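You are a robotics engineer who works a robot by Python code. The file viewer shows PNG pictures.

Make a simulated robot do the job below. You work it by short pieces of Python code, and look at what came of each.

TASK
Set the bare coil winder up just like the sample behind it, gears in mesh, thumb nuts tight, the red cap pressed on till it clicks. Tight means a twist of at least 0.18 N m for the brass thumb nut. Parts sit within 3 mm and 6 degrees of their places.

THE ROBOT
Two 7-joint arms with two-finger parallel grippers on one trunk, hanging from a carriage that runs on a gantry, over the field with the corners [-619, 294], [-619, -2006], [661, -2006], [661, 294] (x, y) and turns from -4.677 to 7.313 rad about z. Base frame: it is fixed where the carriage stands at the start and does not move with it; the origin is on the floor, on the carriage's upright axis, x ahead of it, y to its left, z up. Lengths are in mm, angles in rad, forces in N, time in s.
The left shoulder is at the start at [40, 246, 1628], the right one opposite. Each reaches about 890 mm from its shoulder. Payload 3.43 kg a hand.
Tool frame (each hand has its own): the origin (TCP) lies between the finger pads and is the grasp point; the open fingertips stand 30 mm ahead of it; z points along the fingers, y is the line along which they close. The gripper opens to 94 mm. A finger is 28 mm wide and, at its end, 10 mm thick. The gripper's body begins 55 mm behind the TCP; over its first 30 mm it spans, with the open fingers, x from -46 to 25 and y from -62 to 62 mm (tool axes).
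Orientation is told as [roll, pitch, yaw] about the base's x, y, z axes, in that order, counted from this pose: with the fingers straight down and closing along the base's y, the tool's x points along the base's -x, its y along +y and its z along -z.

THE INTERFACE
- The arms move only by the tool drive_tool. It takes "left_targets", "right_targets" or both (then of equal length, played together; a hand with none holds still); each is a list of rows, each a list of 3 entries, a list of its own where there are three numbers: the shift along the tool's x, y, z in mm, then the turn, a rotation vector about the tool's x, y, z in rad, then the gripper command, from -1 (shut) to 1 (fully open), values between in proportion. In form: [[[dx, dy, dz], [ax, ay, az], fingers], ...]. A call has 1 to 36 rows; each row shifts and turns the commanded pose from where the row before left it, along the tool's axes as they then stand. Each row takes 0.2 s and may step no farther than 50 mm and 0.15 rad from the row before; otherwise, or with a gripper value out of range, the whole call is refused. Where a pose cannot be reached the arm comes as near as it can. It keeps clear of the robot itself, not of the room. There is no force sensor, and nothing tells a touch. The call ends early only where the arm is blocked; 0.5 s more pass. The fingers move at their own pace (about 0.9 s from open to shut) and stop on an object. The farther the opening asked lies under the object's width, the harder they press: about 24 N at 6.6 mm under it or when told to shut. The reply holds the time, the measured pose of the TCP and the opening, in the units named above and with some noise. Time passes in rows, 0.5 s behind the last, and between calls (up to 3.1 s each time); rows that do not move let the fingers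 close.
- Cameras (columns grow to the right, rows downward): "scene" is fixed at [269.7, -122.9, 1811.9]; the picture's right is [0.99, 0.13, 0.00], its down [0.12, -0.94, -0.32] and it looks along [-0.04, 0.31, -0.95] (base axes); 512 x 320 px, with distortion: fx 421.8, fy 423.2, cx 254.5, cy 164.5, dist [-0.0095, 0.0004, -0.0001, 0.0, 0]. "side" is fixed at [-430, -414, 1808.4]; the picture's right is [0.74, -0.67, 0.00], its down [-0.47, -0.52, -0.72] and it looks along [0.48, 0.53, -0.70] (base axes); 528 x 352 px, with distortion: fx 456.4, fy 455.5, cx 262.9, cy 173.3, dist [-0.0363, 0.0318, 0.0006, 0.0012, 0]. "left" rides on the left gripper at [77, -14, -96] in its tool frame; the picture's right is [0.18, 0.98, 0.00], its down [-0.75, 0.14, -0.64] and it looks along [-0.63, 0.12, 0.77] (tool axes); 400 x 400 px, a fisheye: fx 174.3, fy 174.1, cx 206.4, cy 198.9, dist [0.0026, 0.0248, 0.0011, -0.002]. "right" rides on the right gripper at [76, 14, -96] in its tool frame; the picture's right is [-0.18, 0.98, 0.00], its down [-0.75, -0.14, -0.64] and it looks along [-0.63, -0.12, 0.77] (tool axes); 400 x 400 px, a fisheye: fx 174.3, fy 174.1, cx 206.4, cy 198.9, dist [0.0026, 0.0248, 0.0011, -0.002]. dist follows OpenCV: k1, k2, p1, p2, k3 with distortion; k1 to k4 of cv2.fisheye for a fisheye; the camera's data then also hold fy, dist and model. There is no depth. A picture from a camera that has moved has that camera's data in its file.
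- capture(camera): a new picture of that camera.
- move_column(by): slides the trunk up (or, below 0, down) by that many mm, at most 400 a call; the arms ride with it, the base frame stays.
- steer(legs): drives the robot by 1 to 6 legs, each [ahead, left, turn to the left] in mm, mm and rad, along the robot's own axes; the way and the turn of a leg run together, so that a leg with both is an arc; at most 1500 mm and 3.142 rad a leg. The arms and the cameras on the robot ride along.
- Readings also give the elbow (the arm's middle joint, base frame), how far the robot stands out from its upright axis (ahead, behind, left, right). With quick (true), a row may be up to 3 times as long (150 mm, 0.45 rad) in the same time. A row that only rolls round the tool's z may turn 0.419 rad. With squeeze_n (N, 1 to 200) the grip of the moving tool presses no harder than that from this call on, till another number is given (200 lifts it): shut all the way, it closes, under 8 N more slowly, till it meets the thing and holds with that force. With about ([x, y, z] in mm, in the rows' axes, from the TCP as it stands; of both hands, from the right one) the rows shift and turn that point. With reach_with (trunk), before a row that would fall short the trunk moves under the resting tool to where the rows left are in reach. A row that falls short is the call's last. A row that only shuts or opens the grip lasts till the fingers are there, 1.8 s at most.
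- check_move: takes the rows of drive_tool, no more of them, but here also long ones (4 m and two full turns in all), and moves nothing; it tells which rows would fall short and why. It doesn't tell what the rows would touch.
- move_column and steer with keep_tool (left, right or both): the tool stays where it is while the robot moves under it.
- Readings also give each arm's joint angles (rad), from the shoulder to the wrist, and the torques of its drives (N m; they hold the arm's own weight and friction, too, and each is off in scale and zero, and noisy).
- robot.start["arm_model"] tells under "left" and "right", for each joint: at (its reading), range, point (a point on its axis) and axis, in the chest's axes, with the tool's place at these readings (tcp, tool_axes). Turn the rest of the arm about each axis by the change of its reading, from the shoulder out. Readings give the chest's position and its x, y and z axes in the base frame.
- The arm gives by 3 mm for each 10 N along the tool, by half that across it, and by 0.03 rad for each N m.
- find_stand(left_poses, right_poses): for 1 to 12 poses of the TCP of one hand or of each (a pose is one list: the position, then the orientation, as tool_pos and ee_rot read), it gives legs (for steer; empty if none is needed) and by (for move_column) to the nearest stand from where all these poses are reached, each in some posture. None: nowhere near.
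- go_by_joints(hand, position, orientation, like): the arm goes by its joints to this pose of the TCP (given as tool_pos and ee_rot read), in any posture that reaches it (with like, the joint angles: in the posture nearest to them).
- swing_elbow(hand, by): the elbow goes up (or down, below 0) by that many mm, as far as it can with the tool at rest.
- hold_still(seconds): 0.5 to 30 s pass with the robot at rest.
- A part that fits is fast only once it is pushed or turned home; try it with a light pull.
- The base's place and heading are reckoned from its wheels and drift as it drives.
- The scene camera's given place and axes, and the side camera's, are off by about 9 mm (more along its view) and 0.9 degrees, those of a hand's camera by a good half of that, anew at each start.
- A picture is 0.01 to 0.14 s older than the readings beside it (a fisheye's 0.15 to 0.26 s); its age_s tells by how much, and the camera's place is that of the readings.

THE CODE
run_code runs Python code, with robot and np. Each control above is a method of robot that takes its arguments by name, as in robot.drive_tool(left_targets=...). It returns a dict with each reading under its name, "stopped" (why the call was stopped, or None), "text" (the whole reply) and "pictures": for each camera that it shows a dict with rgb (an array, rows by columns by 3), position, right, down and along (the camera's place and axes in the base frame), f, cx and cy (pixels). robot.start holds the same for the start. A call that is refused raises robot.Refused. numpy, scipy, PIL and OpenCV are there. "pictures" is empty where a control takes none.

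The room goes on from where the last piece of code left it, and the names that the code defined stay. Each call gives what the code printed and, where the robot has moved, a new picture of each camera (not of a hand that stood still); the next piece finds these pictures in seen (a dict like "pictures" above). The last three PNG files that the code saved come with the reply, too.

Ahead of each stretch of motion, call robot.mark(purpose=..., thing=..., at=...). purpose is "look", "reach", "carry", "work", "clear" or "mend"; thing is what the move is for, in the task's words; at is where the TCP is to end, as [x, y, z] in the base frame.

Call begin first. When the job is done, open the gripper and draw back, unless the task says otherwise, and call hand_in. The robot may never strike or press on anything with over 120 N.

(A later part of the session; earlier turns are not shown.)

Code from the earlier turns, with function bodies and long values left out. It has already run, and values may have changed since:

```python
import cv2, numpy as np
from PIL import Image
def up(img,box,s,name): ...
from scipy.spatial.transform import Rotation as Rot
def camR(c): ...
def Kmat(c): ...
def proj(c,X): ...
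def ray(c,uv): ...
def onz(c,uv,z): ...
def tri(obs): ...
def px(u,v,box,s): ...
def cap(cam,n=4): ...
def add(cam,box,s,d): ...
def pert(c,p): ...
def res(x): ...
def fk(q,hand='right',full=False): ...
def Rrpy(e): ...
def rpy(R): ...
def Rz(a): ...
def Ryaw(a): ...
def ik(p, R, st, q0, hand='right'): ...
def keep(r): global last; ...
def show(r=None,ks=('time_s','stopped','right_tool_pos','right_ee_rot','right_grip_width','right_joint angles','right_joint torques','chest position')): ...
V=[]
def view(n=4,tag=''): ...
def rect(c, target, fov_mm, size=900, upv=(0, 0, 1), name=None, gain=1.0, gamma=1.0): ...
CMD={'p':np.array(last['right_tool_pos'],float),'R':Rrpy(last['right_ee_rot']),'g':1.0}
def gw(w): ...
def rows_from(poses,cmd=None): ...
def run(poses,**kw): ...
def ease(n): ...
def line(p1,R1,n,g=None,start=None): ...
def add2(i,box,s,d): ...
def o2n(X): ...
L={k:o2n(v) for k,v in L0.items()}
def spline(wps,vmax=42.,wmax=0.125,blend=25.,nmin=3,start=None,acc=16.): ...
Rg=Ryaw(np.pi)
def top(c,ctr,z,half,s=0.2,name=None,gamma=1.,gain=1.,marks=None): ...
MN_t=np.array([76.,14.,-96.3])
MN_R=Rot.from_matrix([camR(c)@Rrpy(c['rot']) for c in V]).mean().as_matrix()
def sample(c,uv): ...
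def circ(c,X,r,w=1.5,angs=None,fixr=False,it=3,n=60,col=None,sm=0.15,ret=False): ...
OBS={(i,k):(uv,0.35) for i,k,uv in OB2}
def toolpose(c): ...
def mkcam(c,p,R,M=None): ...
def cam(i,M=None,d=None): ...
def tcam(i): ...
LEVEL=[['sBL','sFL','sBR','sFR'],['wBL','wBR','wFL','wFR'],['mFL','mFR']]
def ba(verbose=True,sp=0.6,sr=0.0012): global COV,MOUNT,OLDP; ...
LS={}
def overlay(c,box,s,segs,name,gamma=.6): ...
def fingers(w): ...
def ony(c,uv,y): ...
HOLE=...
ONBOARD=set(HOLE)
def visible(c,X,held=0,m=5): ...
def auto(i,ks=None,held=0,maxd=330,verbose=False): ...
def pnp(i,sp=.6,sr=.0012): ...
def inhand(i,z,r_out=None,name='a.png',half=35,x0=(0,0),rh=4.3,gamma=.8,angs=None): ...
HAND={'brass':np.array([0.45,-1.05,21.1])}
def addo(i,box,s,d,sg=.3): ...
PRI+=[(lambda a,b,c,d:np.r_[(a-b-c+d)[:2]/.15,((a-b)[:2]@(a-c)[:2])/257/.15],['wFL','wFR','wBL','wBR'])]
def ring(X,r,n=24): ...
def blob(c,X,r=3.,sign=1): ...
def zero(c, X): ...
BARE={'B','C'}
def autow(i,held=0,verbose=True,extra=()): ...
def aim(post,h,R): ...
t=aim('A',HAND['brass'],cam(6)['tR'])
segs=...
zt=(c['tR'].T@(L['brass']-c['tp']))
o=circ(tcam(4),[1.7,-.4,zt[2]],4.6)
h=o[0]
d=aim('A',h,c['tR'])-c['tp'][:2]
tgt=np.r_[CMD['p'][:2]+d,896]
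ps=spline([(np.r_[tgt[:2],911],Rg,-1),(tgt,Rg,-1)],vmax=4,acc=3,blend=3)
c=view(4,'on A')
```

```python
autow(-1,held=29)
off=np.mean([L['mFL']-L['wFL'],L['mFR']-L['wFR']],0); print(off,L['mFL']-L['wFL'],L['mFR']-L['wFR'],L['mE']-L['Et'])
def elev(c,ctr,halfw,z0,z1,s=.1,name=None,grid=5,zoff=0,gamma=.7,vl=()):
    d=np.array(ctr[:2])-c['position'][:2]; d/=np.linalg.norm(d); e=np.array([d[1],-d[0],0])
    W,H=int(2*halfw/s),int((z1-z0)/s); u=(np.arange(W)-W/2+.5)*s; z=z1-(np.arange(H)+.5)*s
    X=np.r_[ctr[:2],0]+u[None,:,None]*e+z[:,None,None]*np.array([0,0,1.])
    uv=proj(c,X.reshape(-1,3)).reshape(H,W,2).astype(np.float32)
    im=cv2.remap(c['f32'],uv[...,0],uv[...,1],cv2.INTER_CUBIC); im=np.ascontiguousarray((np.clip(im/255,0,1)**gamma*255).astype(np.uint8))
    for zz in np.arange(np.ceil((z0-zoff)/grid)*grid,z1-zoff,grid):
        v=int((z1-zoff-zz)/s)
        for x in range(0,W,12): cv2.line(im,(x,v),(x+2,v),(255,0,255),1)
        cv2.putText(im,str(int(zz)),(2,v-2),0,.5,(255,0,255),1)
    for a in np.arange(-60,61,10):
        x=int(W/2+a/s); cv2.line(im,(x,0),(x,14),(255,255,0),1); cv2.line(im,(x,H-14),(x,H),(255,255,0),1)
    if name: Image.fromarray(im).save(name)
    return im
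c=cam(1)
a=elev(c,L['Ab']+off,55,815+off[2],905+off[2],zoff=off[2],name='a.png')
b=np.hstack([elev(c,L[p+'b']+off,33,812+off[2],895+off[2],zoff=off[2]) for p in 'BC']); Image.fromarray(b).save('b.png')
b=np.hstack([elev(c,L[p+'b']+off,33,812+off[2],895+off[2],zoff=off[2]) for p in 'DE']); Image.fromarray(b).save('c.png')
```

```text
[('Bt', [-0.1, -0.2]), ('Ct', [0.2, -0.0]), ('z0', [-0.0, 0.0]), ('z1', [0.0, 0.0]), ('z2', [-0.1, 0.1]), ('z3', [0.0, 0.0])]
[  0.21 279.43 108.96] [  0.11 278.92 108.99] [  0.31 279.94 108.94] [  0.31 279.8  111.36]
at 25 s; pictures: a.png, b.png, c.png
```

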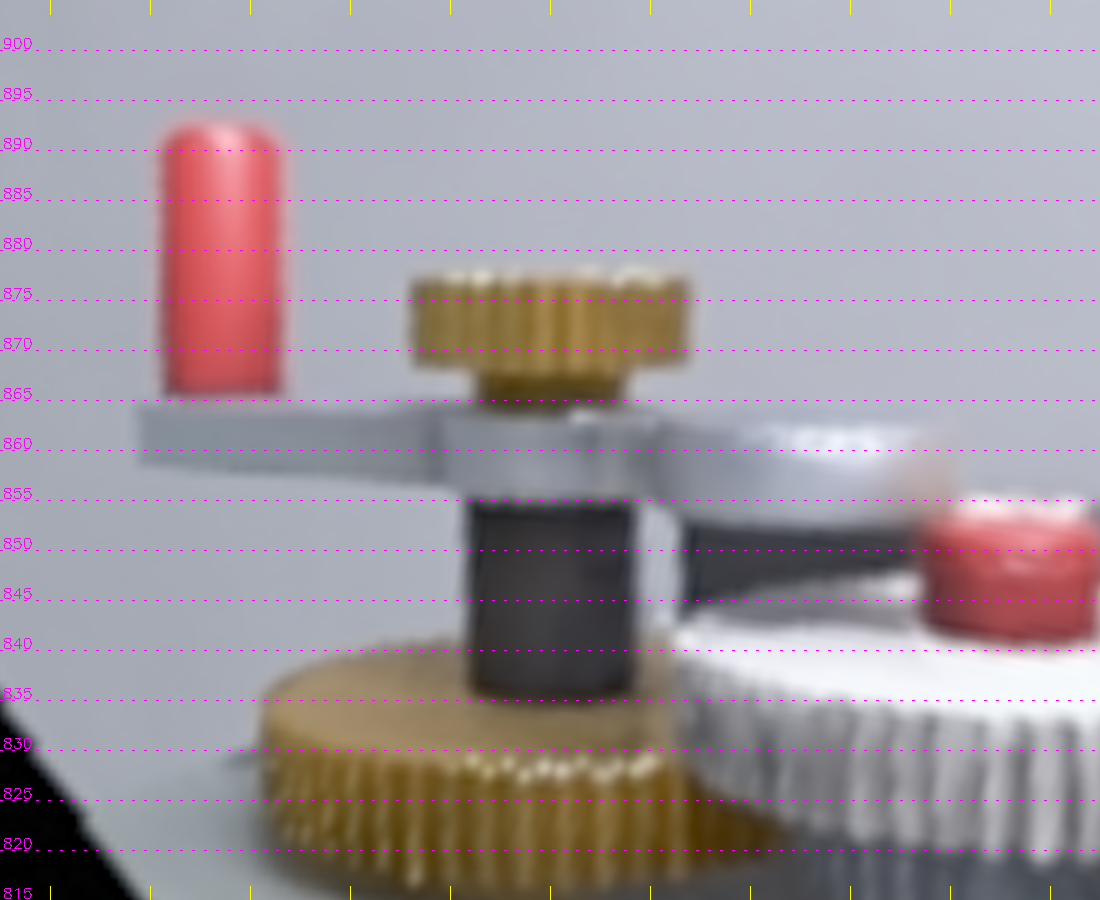

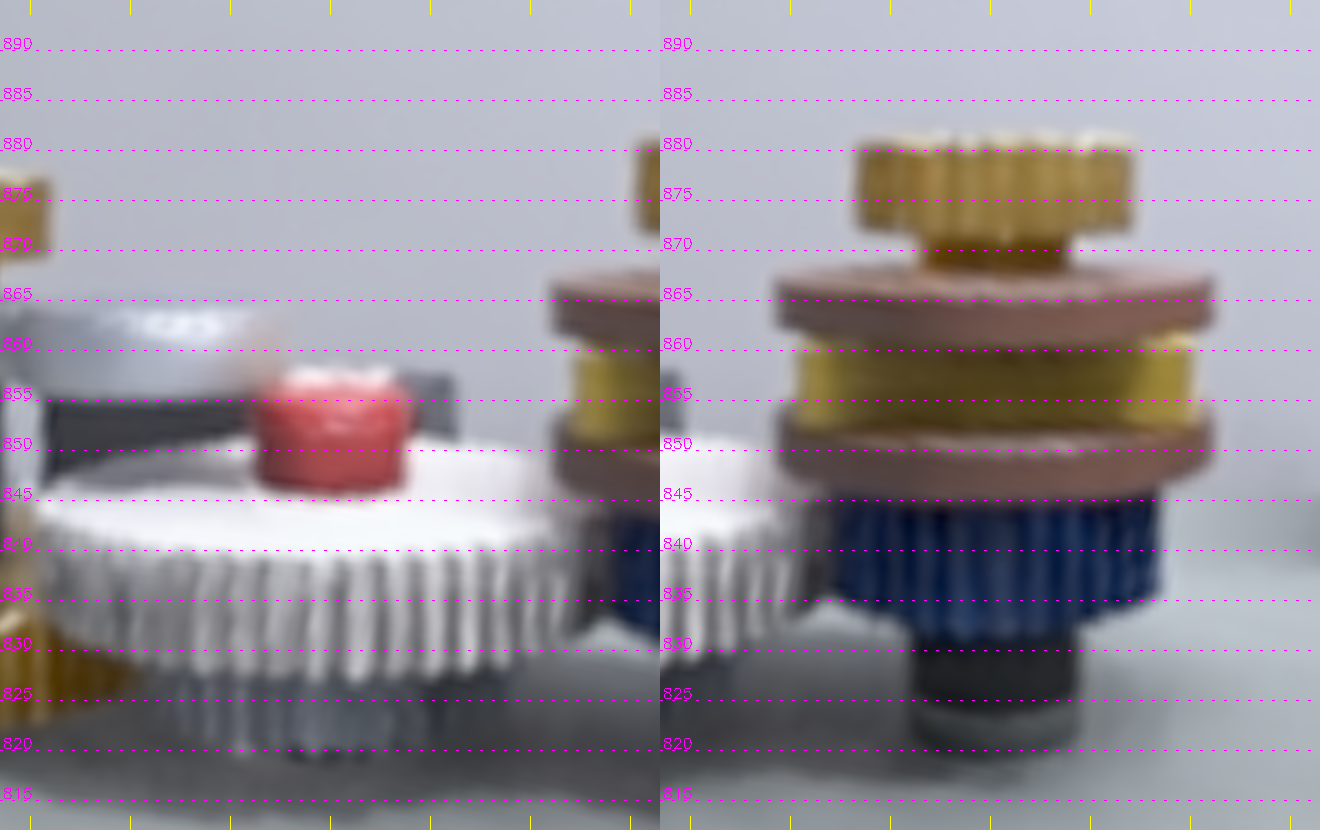

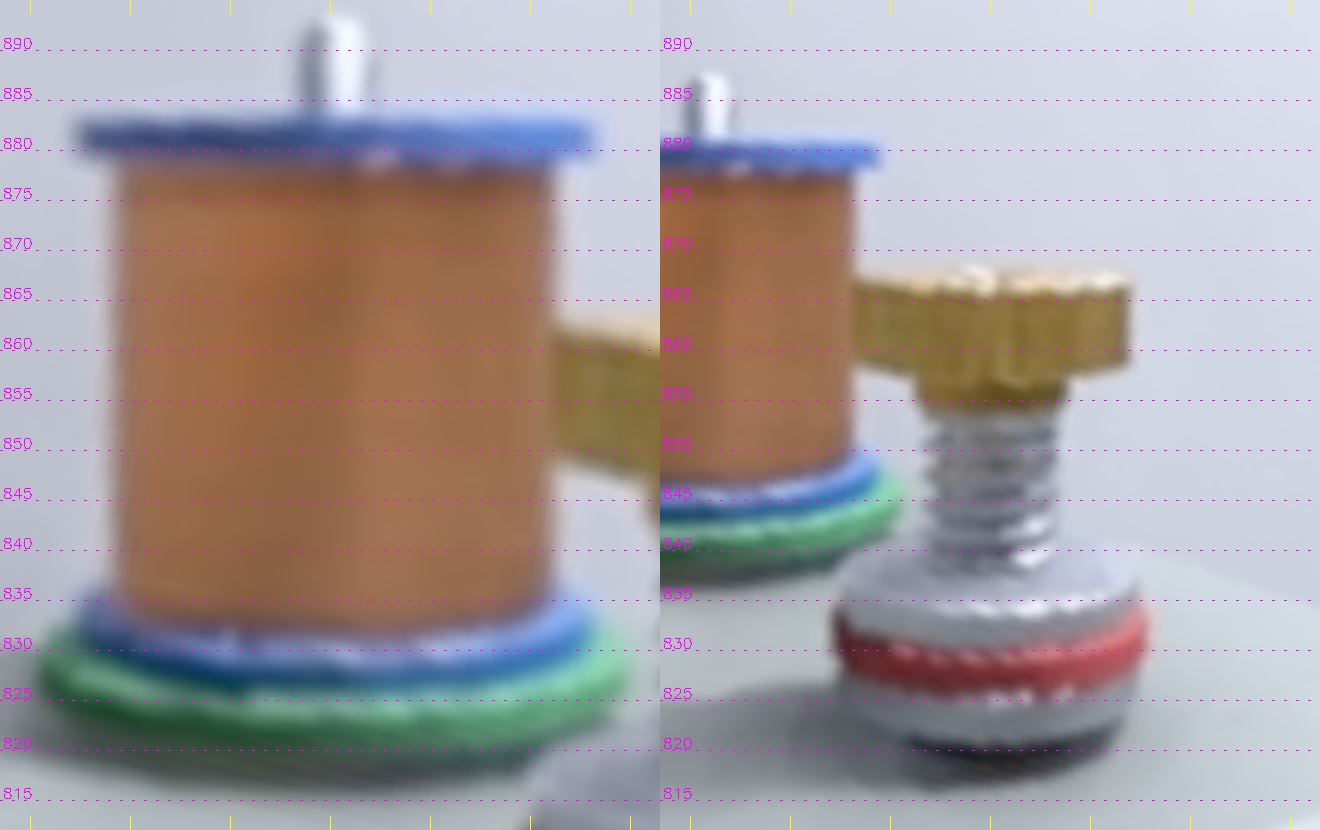

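```python
tgt=np.r_[CMD['p'][:2],857.0]
ps=spline([(tgt,Rg,-1)],vmax=10,acc=4)
r=run(ps); c=view(4,'seat A')
autow(-1,held=29); c=cam(-1); o=circ(tcam(-1),[1.8,-.6,22.2],28.5,angs=np.linspace(2,4.3,50),fixr=True); o0=circ(tcam(6),[1.8,-.6,22.2],28.5,angs=np.linspace(2,4.3,50),fixr=True)
print(c['tp'],o,o0)
robot.mark(purpose='clear',thing='brass gear',at=[-111,213,857])
r=run([(tgt,Rg,gw(68))]); c=view(8,'released brass'); autow(-1,held=29)
top(cam(-1),L['Ab'],835.3,(45,40),.08,'a.png',gamma=.8,marks=[(*L['Ab'][:2],29),(*L['Ab'][:2],4)]);
```

```text
t 26.3 stop None pos [-110.3, 210.6, 857.5] err [ 1.07 -2.48  0.5 ] rot err(mrad) [-2.   -1.    2.59] w 54.7 q7 1.648 tq [15.07, -4.85, 6.83, 1.25, -0.06, 0.22, 0.09]
[('Bt', [-0.3, -0.9]), ('Ct', [0.7, 0.2]), ('z0', [-0.2, 0.1]), ('z1', [-0.1, 0.0]), ('z2', [-0.0, 0.1]), ('z3', [-0.0, 0.0])]
[-110.78  212.8   856.5 ] (array([ 2.31, -0.47, 22.2 ]), 28.5, 0.3007990040457633, np.float64(0.88)) (array([ 2.7 , -0.48, 22.2 ]), 28.5, 0.2205435990069547, np.float64(1.0))
t 27.5 stop None pos [-110.4, 210.3, 857.5] err [ 0.97 -2.78  0.5 ] rot err(mrad) [-2.   -1.    2.59] w 67.9 q7 1.649 tq [15.04, -3.68, 6.41, 0.97, -0.02, 0.26, 0.02]
[('Bt', [-0.2, -0.6]), ('Ct', [0.6, 0.1]), ('z0', [-0.2, 0.1]), ('z1', [-0.1, 0.1]), ('z2', [-0.0, 0.1])]
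at 28 s; pictures: scene, right, side, a.png
```

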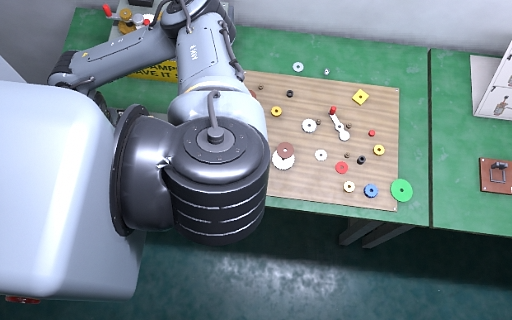

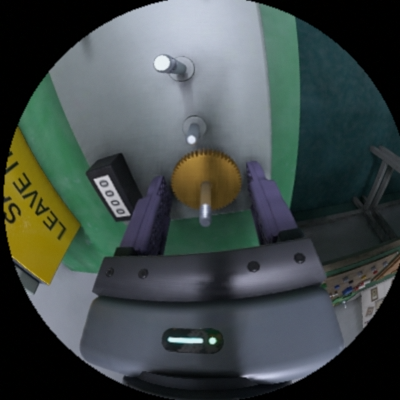

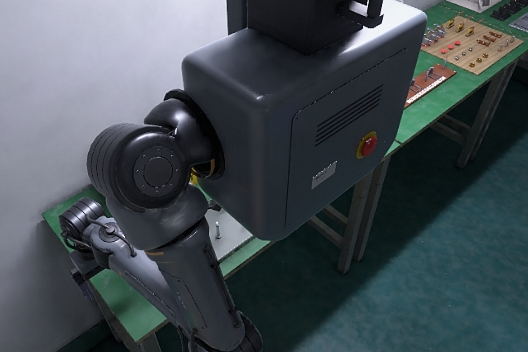

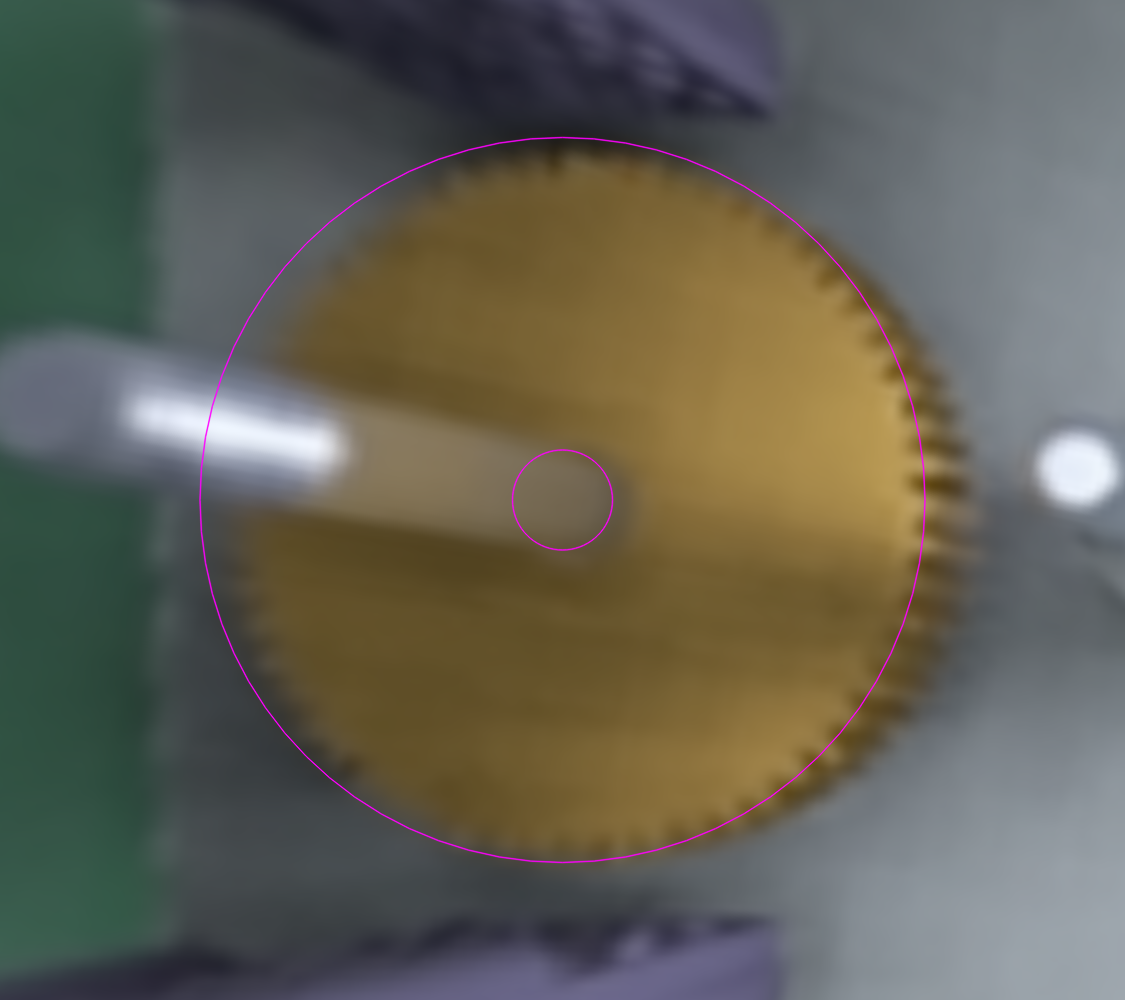

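```python
for i in (9,10):
    OBS.pop((i,'Bt'),None); OBS.pop((i,'Ct'),None)
up(V[9]['rgb'],(140,45,240,235),7,'a.png'); up(V[10]['rgb'],(140,45,240,235),7,'b.png')
for i in (9,10):
    print(circ(tcam(i),[2.5,-.5,22.2],28.5,angs=np.r_[np.linspace(1.9,2.7,30),np.linspace(3.5,4.4,30)],fixr=True,w=2.5))
for i,c in enumerate(V):
    t=cam(i)['tp']; print(i,c['tool']-t,c['position']-cam(i)['tR']@MN_t-t)
```

```text
(array([ 2.11, -0.57, 22.2 ]), 28.5, 0.4273253800813575, np.float64(0.95))
(array([ 2.53, -0.33, 22.2 ]), 28.5, 0.25281553445180643, np.float64(0.95))
0 [ 0.91  0.17 -0.93] [ 0.07  0.11 -0.84]
1 [0.5  0.64 0.46] [-0.89 -0.33 -0.86]
2 [ 1.7  -0.19  0.34] [-0.09  0.97 -0.45]
3 [ 0.21 -0.16 -0.55] [-0.73  0.38  0.26]
4 [0.06 0.39 0.35] [ 0.79 -1.04  0.06]
5 [-0.95 -0.52 -0.56] [-1.56 -0.69  0.83]
6 [-0.38  0.62  0.71] [-1.28  0.58  1.66]
7 [ 0.53 -0.37 -0.25] [ 0.36 -0.6  -0.01]
8 [-0.03 -0.28  0.28] [-0.32 -0.35  0.61]
9 [ 0.48 -2.2   1.  ] [-0.83  0.47  0.67]
10 [ 0.69 -2.31  2.05] [-0.63  0.35  1.72]
at 28 s; pictures: a.png, b.png
```

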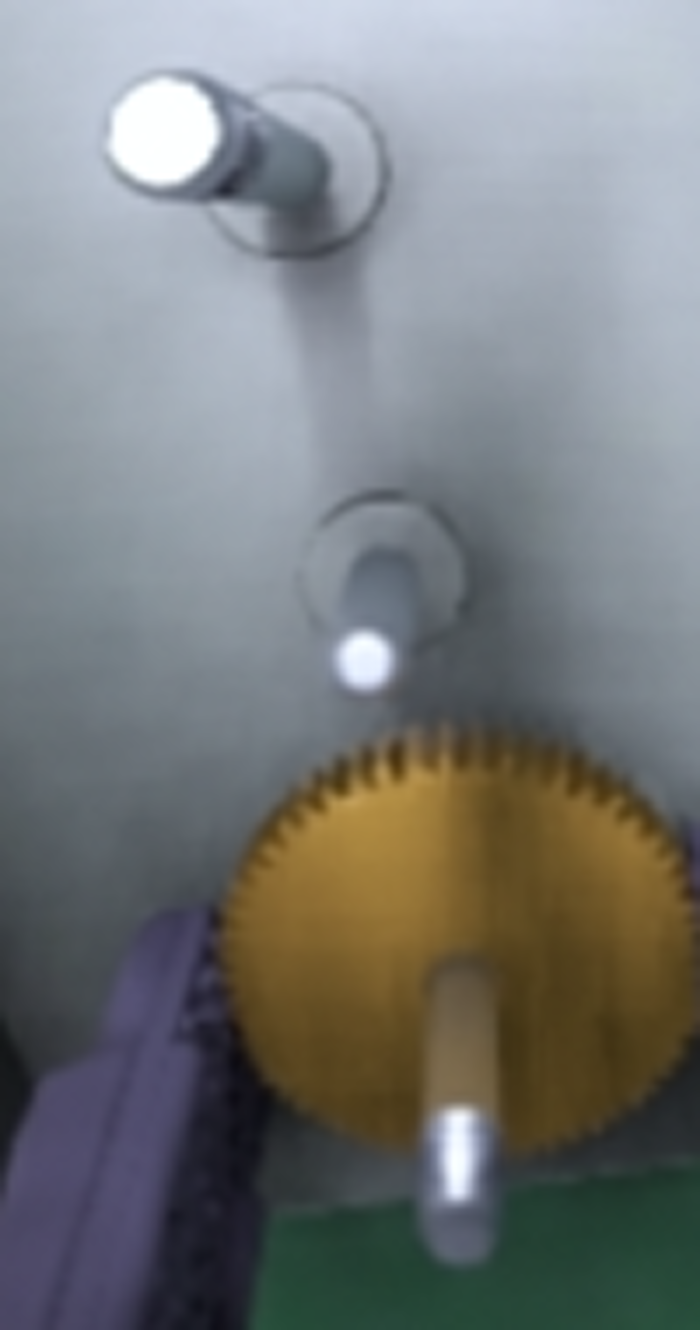

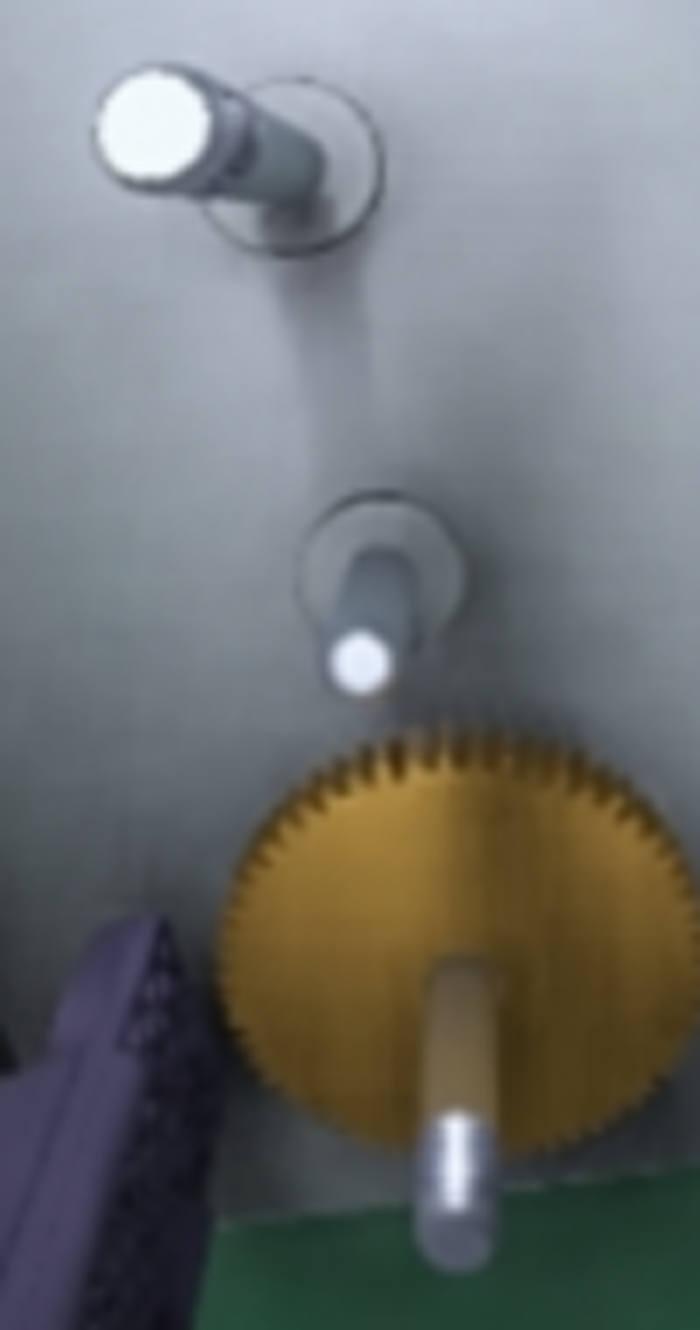

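```python
addo(9,(140,45),7,dict(Ct=(165,136),Bt=(365,660),Cb=(296,171),Bb=(385,572),At=(460,1238)),.25)
addo(10,(140,45),7,dict(Ct=(154,130),Bt=(361,662),Cb=(291,166),Bb=(381,572),At=(456,1246)),.25)
for i in (9,10):
    o=circ(tcam(i),[2.5,-.5,22.2],28.5,angs=np.r_[np.linspace(1.9,2.7,30),np.linspace(3.5,4.4,30)],fixr=True,w=2.5)
    OBS[i,'Ag']=(proj(tcam(i),o[0]-[.5,0,0])[0],.4)
L['Ag']=np.r_[L['Ab'][:2],834]; PRI.append(((lambda a,b:(a-b)[:2]/.3),['Ag','Ab']))
cmds={3:(386.3,195.6,882),4:(386.2,191.2,836.5),5:(60,208,938),6:(-118,216,958),7:(-111.54,213.19,916),8:(-111.37,213.08,896),9:(-111.37,213.08,857),10:(-111.37,213.08,857)}
CMDOFF=np.array([.3,0,.6])
for i,p in cmds.items(): V[i]['cmd']=np.array(p,float)
def toolpose(c):
    Ra=Rrpy(c['rot']); Rb=camR(c).T@MN_R; R=Rot.from_matrix([Ra,Rb]).mean().as_matrix()
    p=0.5*(c['tool']+c['position']-R@MN_t)
    if 'cmd' in c and np.abs(c['cmd']+CMDOFF-p).max()<2.2: p=.55*p+.45*(c['cmd']+CMDOFF)
    return p,R
for c in V: c.pop('T',None)
def view(n=4,tag=''):
    c=cap('right',n); c['tool']=np.array(last['right_tool_pos']); c['rot']=np.array(last['right_ee_rot']); c['q']=np.array(last['right_joint angles']); c['w']=last['right_grip_width']; c['tag']=tag; c['cmd']=CMD['p'].copy(); c['cmdR']=CMD['R'].copy(); c['tq']=np.array(last['right_joint torques'])
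    V.append(c); return c
ba(sp=.5)
for n in ['Ab','At','Ag','Bb','Bt','Cb','Ct','Db','Dt','Eb','Et','wFL','sFL','steel','brass','red','w1']: print(n,L[n],LS[n])
for i in range(3,11): print(i,cam(i)['tp']-V[i]['cmd'],Rot.from_matrix(cam(i)['tR']@Rg.T).as_rotvec()*1000)
top(cam(2),(400,330),810,(240,210),.4,'a.png',marks=[(*L[k][:2],4) for k in HOLE])
top(cam(3),(400,300),812,(100,90),.2,'b.png',marks=[(*L[k][:2],4) for k in HOLE]);
```

```text
rms 0.56 mount [6.7  0.95 2.8 ] [ 2.07  1.36 -4.36] sd [0.59 0.61 0.84] [1.19 1.32 1.25]
6 P2 over A [ 0.59 -0.39 -1.09] [-0.77 -0.14 -0.49] px 0.18 []
7 low hover A [-0.41  0.21  0.56] [ 0.44  0.13 -0.04] px 0.05 []
8 on A [ 0.02 -0.03  0.16] [ 0.19 -0.04 -0.29] px 0.05 []
9 seat A [0.13 0.1  0.34] [-0.27 -0.07  0.67] px 0.11 []
10 released brass [-0.16  0.06 -0.7 ] [ 0.01  0.43 -0.01] px 0.18 []
Ab [-109.14  213.36  822.1 ] [0.61 0.58 0.95]
At [-109.12  213.39  875.5 ] [0.61 0.58 0.89]
Ag [-109.19  213.03  834.95] [0.68 0.6  1.11]
Bb [-62.95 213.37 822.12] [0.55 0.55 0.94]
Bt [-62.92 213.38 850.73] [0.55 0.55 0.94]
Cb [-19.16 213.34 822.11] [0.53 0.55 0.95]
Ct [-19.2  213.34 878.35] [0.53 0.55 1.04]
Db [ 65.97 273.59 822.11] [0.55 0.56 0.95]
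Dt [ 65.98 273.62 890.5 ] [0.55 0.56 1.04]
Eb [ 60.93 188.06 822.11] [0.62 0.64 0.95]
Et [ 60.94 188.07 866.13] [0.63 0.64 1.41]
wFL [-147.55  164.67  822.33] [0.68 0.66 0.96]
sFL [177.89 150.08 805.69] [0.63 0.66 1.15]
steel [364.37 340.75 815.71] [0.6  0.7  1.05]
brass [387.67 190.44 815.27] [0.62 0.59 1.1 ]
red [456.45 239.85 808.31] [0.56 0.67 1.19]
w1 [401.6  265.61 809.52] [0.58 0.65 1.04]
3 [0.13 0.25 1.3 ] [-0.69  2.91 -2.76]
4 [-0.42  0.49  0.97] [-3.99 -1.77  3.31]
5 [ 1.65  0.09 -0.26] [-2.98 -2.42  1.11]
6 [ 0.8  -0.11 -0.06] [-4.67 -2.52  2.55]
7 [ 0.2  -0.13  1.33] [-2.59 -1.59  1.78]
8 [ 0.39 -0.36  0.69] [-3.51 -1.41  2.  ]
9 [ 0.49 -0.46  0.81] [-2.08 -2.34  3.2 ]
10 [ 0.14 -0.67 -0.24] [-1.83 -1.71  2.72]
at 28 s; pictures: a.png, b.png
```

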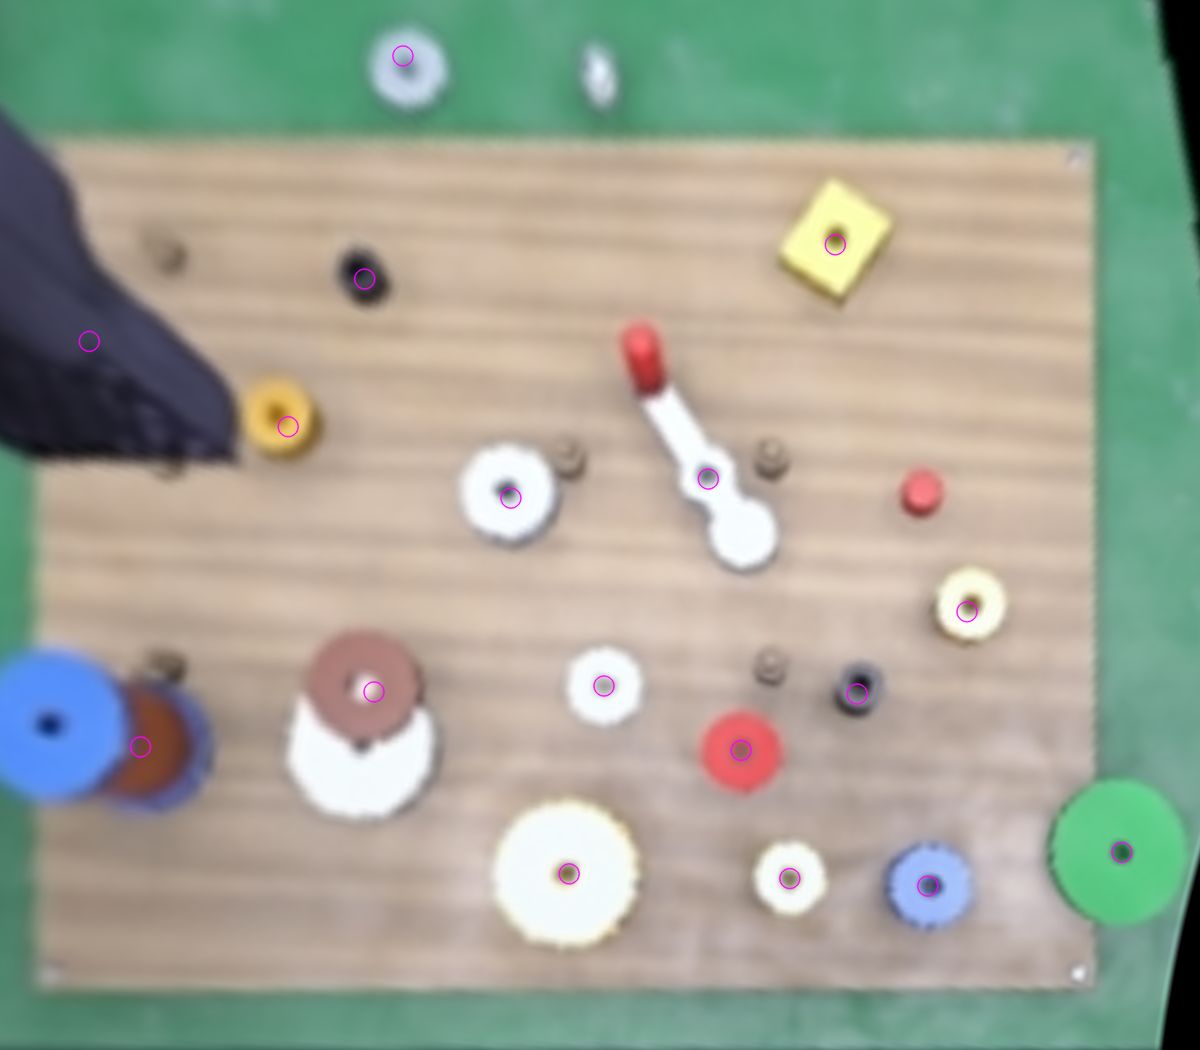

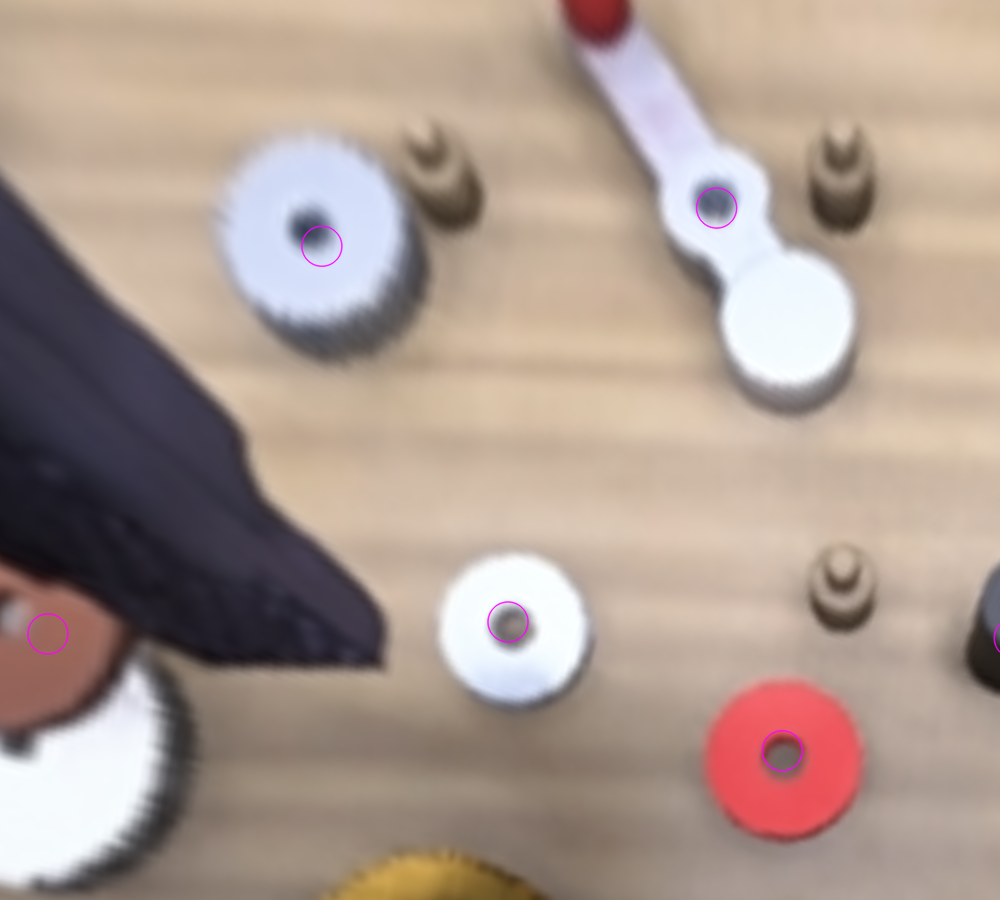

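```python
Rs_=Ryaw(np.pi+.25); p0=CMD['p'].copy(); t=L['steel']
robot.mark(purpose='reach',thing='steel gear',at=[t[0],t[1],836])
ps=spline([(p0+[0,0,72],Rg,gw(68)),([0,242,942],Rg,gw(50)),([230,305,932],Rs_,gw(50)),([t[0],t[1],872],Rs_,gw(50))],blend=36)
for p,R,g in ps: print(p,end=' ')
r=run(ps); c=view(6,'hover steel')
print(auto(-1,verbose=True)); ba(sp=.5)
c=cam(-1); print(c['tp'],L['steel'])
o=circ(c,L['steel'],18); print(o)
top(c,L['steel'],L['steel'][2],45,.1,'a.png',marks=[(*L['steel'][:2],4.3),(*L['steel'][:2],19)]);
```

```text
[-111.37  213.08  866.01] [-111.35  213.08  890.03] [-105.8   214.52  923.96] [-73.34 222.95 933.43] [-35.43 232.8  937.86] [  2.5  242.75 941.19] [ 40.49 253.09 940.24] [ 78.49 263.5  938.59] [116.48 273.91 936.94] [154.47 284.31 935.28] [192.47 294.72 933.63] [230.01 304.96 929.86] [265.41 314.42 916.18] [300.4  323.73 900.57] [335.05 332.95 885.09] [356.37 338.62 875.57] [364.37 340.75 872.  ] t 31.3 stop None pos [364.8, 340.2, 871.8] err [ 0.43 -0.55 -0.2 ] rot err(mrad) [-1.23  4.85 -1.41] w 50.0 q7 0.332 tq [14.96, 6.25, 5.24, -0.42, 0.05, 0.12, 0.11]
crank [-0.02  0.45  0.  ] 4.34 0.05 1.0 True
red [ 0.25 -0.71  0.  ] 4.41 0.1 1.0 True
steel [0.37 0.72 0.  ] 4.39 0.1 1.0 True
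w1 [0.24 0.6  0.  ] 4.28 0.05 1.0 True
w2 [ 0.98 -0.42  0.  ] 3.83 0.15 1.0 True
['crank', 'red', 'steel', 'w1', 'w2']
rms 0.59 mount [6.5  0.93 2.93] [ 2.26  1.5  -3.62] sd [0.58 0.6  0.84] [1.14 1.31 1.21]
7 low hover A [-0.37  0.25  0.57] [ 0.46  0.12 -0.03] px 0.05 []
8 on A [0.07 0.02 0.16] [ 0.2  -0.05 -0.28] px 0.05 []
9 seat A [0.18 0.16 0.32] [-0.27 -0.06  0.68] px 0.11 []
10 released brass [-0.11  0.12 -0.72] [ 0.01  0.43 -0.01] px 0.18 []
11 hover steel [-2.24 -0.41 -0.05] [ 0.06  0.5  -0.25] px 0.05 []
[362.56 340.44 872.32] [364.52 341.33 815.07]
(array([365.19, 340.74, 815.07]), np.float64(17.641894616883885), 0.43781015661280875, np.float64(0.9166666666666666))
at 31 s; pictures: scene, right, side, a.png
```

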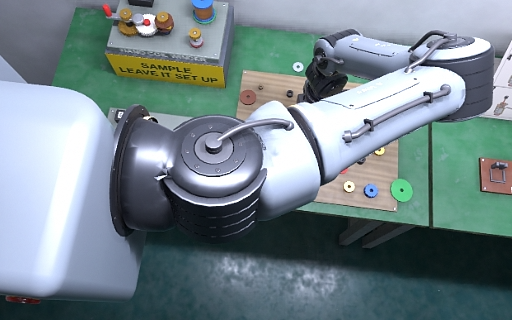

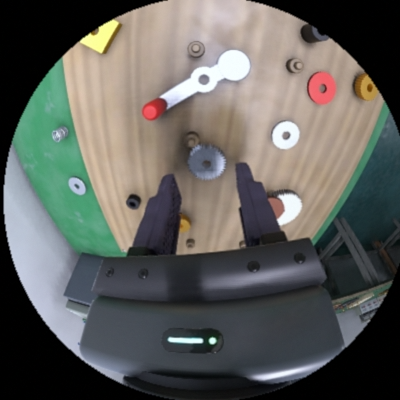

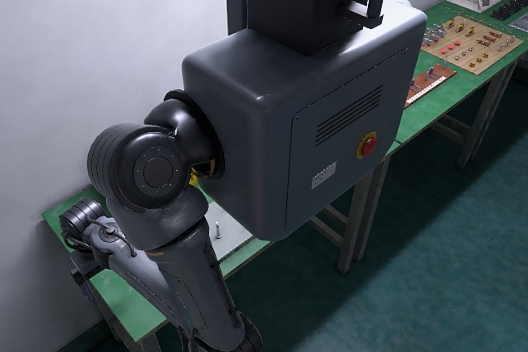

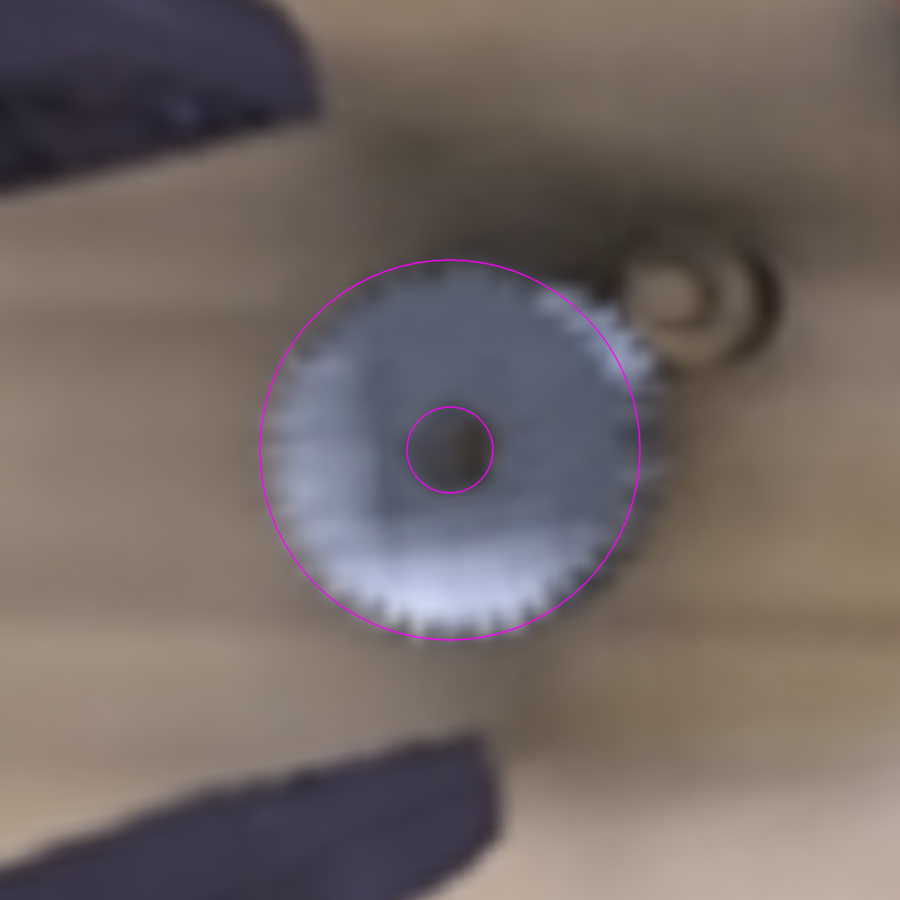

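```python
SP,SR=0.9,0.0018
_pnp=pnp
def pnp(i): _pnp(i,SP,SR)
_ba=ba
def ba(verbose=True): _ba(verbose,SP,SR)
ba()
def goto_rel(i,X,h):
    """command position that puts tool point h at world X, from the visual pose of view i"""
    c=cam(i); return V[i]['cmd']+(np.array(X)-c['tR']@np.array(h,float)-c['tp'])
tgt=goto_rel(-1,L['steel'],[0,-.4,20]); print(tgt,L['steel'])
ps=spline([(np.r_[tgt[:2],855],CMD['R'],CMD['g']),(tgt,CMD['R'],CMD['g'])],vmax=14,acc=7,blend=10)
ps.append((tgt,CMD['R'],-1))
r=run(ps); c=view(6,'grasp steel'); ONBOARD.discard('steel')
print(auto(-1,held=19)); ba(); c=cam(-1); zt=c['tR'].T@(L['steel']-c['tp']); print(c['tp'],zt)
inhand(-1,zt[2],18.5,x0=zt[:2],half=28);
```

```text
rms 0.53 mount [6.29 0.93 3.03] [ 2.76  1.11 -3.28] sd [0.77 0.79 1.11] [1.35 1.53 1.59]
7 low hover A [-0.24  0.3   0.53] [ 0.42  0.02 -0.15] px 0.03 []
8 on A [0.19 0.09 0.09] [ 0.21 -0.13 -0.38] px 0.04 []
9 seat A [0.31 0.24 0.31] [-0.54 -0.08  0.92] px 0.11 []
10 released brass [-0.    0.23 -0.8 ] [0.08 0.8  0.06] px 0.17 []
11 hover steel [-2.3  -0.55  0.04] [ 0.4   0.72 -0.17] px 0.04 []
[366.38 341.33 835.  ] [364.32 341.26 815.41]
t 33.1 stop None pos [367.1, 339.9, 834.9] err [ 0.72 -1.43 -0.1 ] rot err(mrad) [ 0.    0.   -2.41] w 34.3 q7 0.311 tq [14.38, 6.71, 4.09, -0.57, 0.02, 0.37, -0.06]
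['crank', 'red', 'w1']
rms 0.52 mount [6.34 0.86 3.02] [ 2.68  1.07 -3.03] sd [0.77 0.78 1.11] [1.33 1.52 1.54]
8 on A [0.2  0.07 0.09] [ 0.2  -0.13 -0.39] px 0.04 []
9 seat A [0.32 0.22 0.31] [-0.54 -0.08  0.92] px 0.11 []
10 released brass [ 0.01  0.2  -0.8 ] [0.09 0.79 0.06] px 0.17 []
11 hover steel [-2.27 -0.81 -0.06] [ 0.51  0.82 -0.29] px 0.05 []
12 grasp steel [0.   0.79 0.28] [-0.05 -0.09  0.19] px 0.02 []
[366.66 341.66 835.85] [-2.31 -0.01 20.43]
hole (array([-2.14,  0.4 , 20.43]), np.float64(4.637401919272202), 0.14250537224333926, np.float64(1.0))
rim (array([-1.09, -0.38, 20.43]), np.float64(18.35480595189043), 0.35170193587461396, np.float64(0.8875))
at 33 s; pictures: scene, right, side, a.png
```

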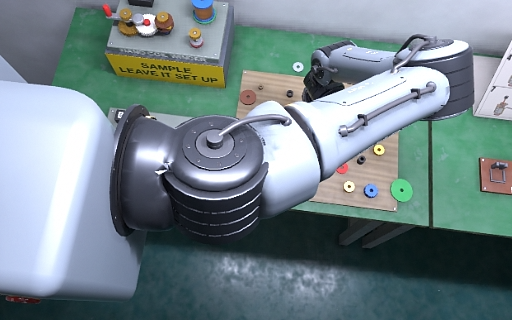

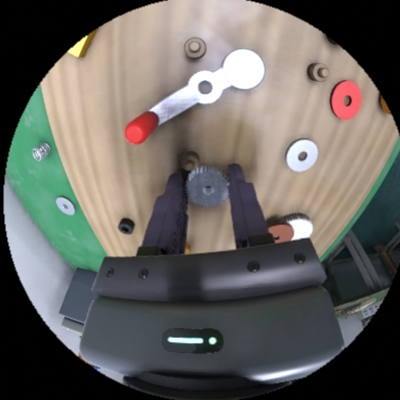

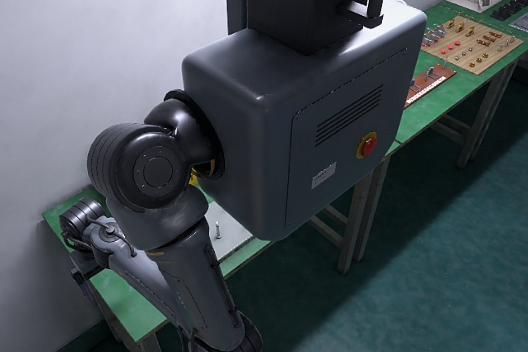

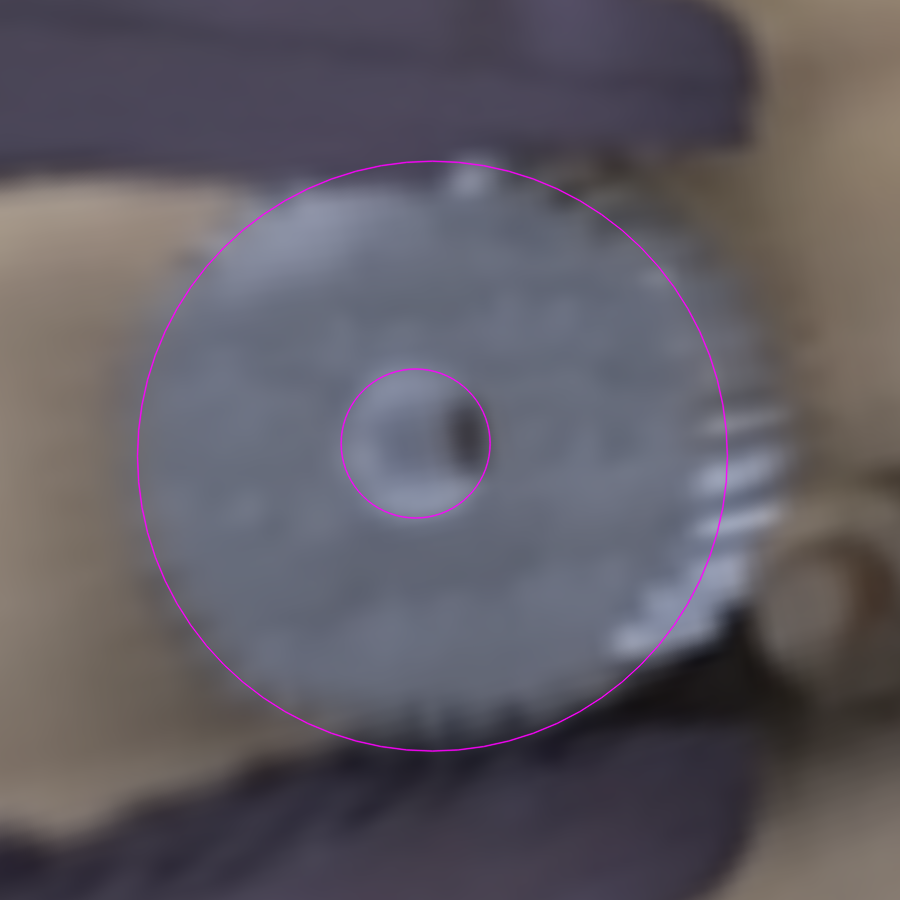

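```python
def settle(s=.5):
    return keep(robot.hold_still(seconds=s))
h=np.array([-2.15,0.2,20.4]); t=aim('B',h,Rg); p0=CMD['p'].copy()
robot.mark(purpose='carry',thing='steel gear to the middle post',at=[t[0],t[1],856])
ps=spline([(p0+[0,0,45],CMD['R'],-1),([250,295,925],Ryaw(np.pi+.18),-1),([30,232,940],Rg,-1),([t[0],t[1],928],Rg,-1)],blend=40)
r=run(ps); c1=cap('right',2); settle(); show(ks=('time_s','right_tool_pos','right_ee_rot')); c=view(8,'hover B')
print(c1['position'],c['position'],c1['age_s'],c['age_s'])
autow(-1,held=21); c=cam(-1); print(c['tp'],CMD['p'])
c1['tool']=V[-1]['tool']; 
for cc in (c1,V[-1]):
    k=dict(c); k.pop('sf',None); k['f32']=cc['f32']; print([blob(k,L[n])[0] for n in ('Bt','Ct')],zero(k,L['z0'])[0])
inhand(-1,20.4,18.5,x0=h[:2],half=28); up(V[-1]['rgb'],(110,40,290,240),6,'b.png')
```

```text
t 36.7 stop None pos [-61.7, 212.6, 929.5] err [-0.69 -1.31  1.5 ] rot err(mrad) [ 0.   -2.    4.59] w 34.4 q7 1.768 tq [16.08, -1.04, 7.19, 1.22, 0.1, 0.35, -0.02]
time_s : 37.2
right_tool_pos : [-61.6, 212.8, 929.6]
right_ee_rot : [0.0, 0.002, -3.137]
[  14.4  199.2 1023.9] [  14.5  199.4 1024. ] 0.209 0.186
[('z0', [-0.0, 0.0])]
[-61.05 212.72 928.2 ] [-61.01 213.91 928.  ]
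[array([206.13, 158.02]), array([196.95, 128.28])] [146.87 182.43]
[array([206.54, 157.72]), array([197.62, 128.2 ])] [147.25 182.43]
hole (array([-1.86, -0.71, 20.4 ]), np.float64(4.0867211929944425), 0.14305369465136014, np.float64(1.0))
rim (array([-1.05, -0.91, 20.4 ]), np.float64(19.41108726982742), 0.471743010537125, np.float64(0.6625))
at 37 s; pictures: scene, right, side, a.png, b.png
```

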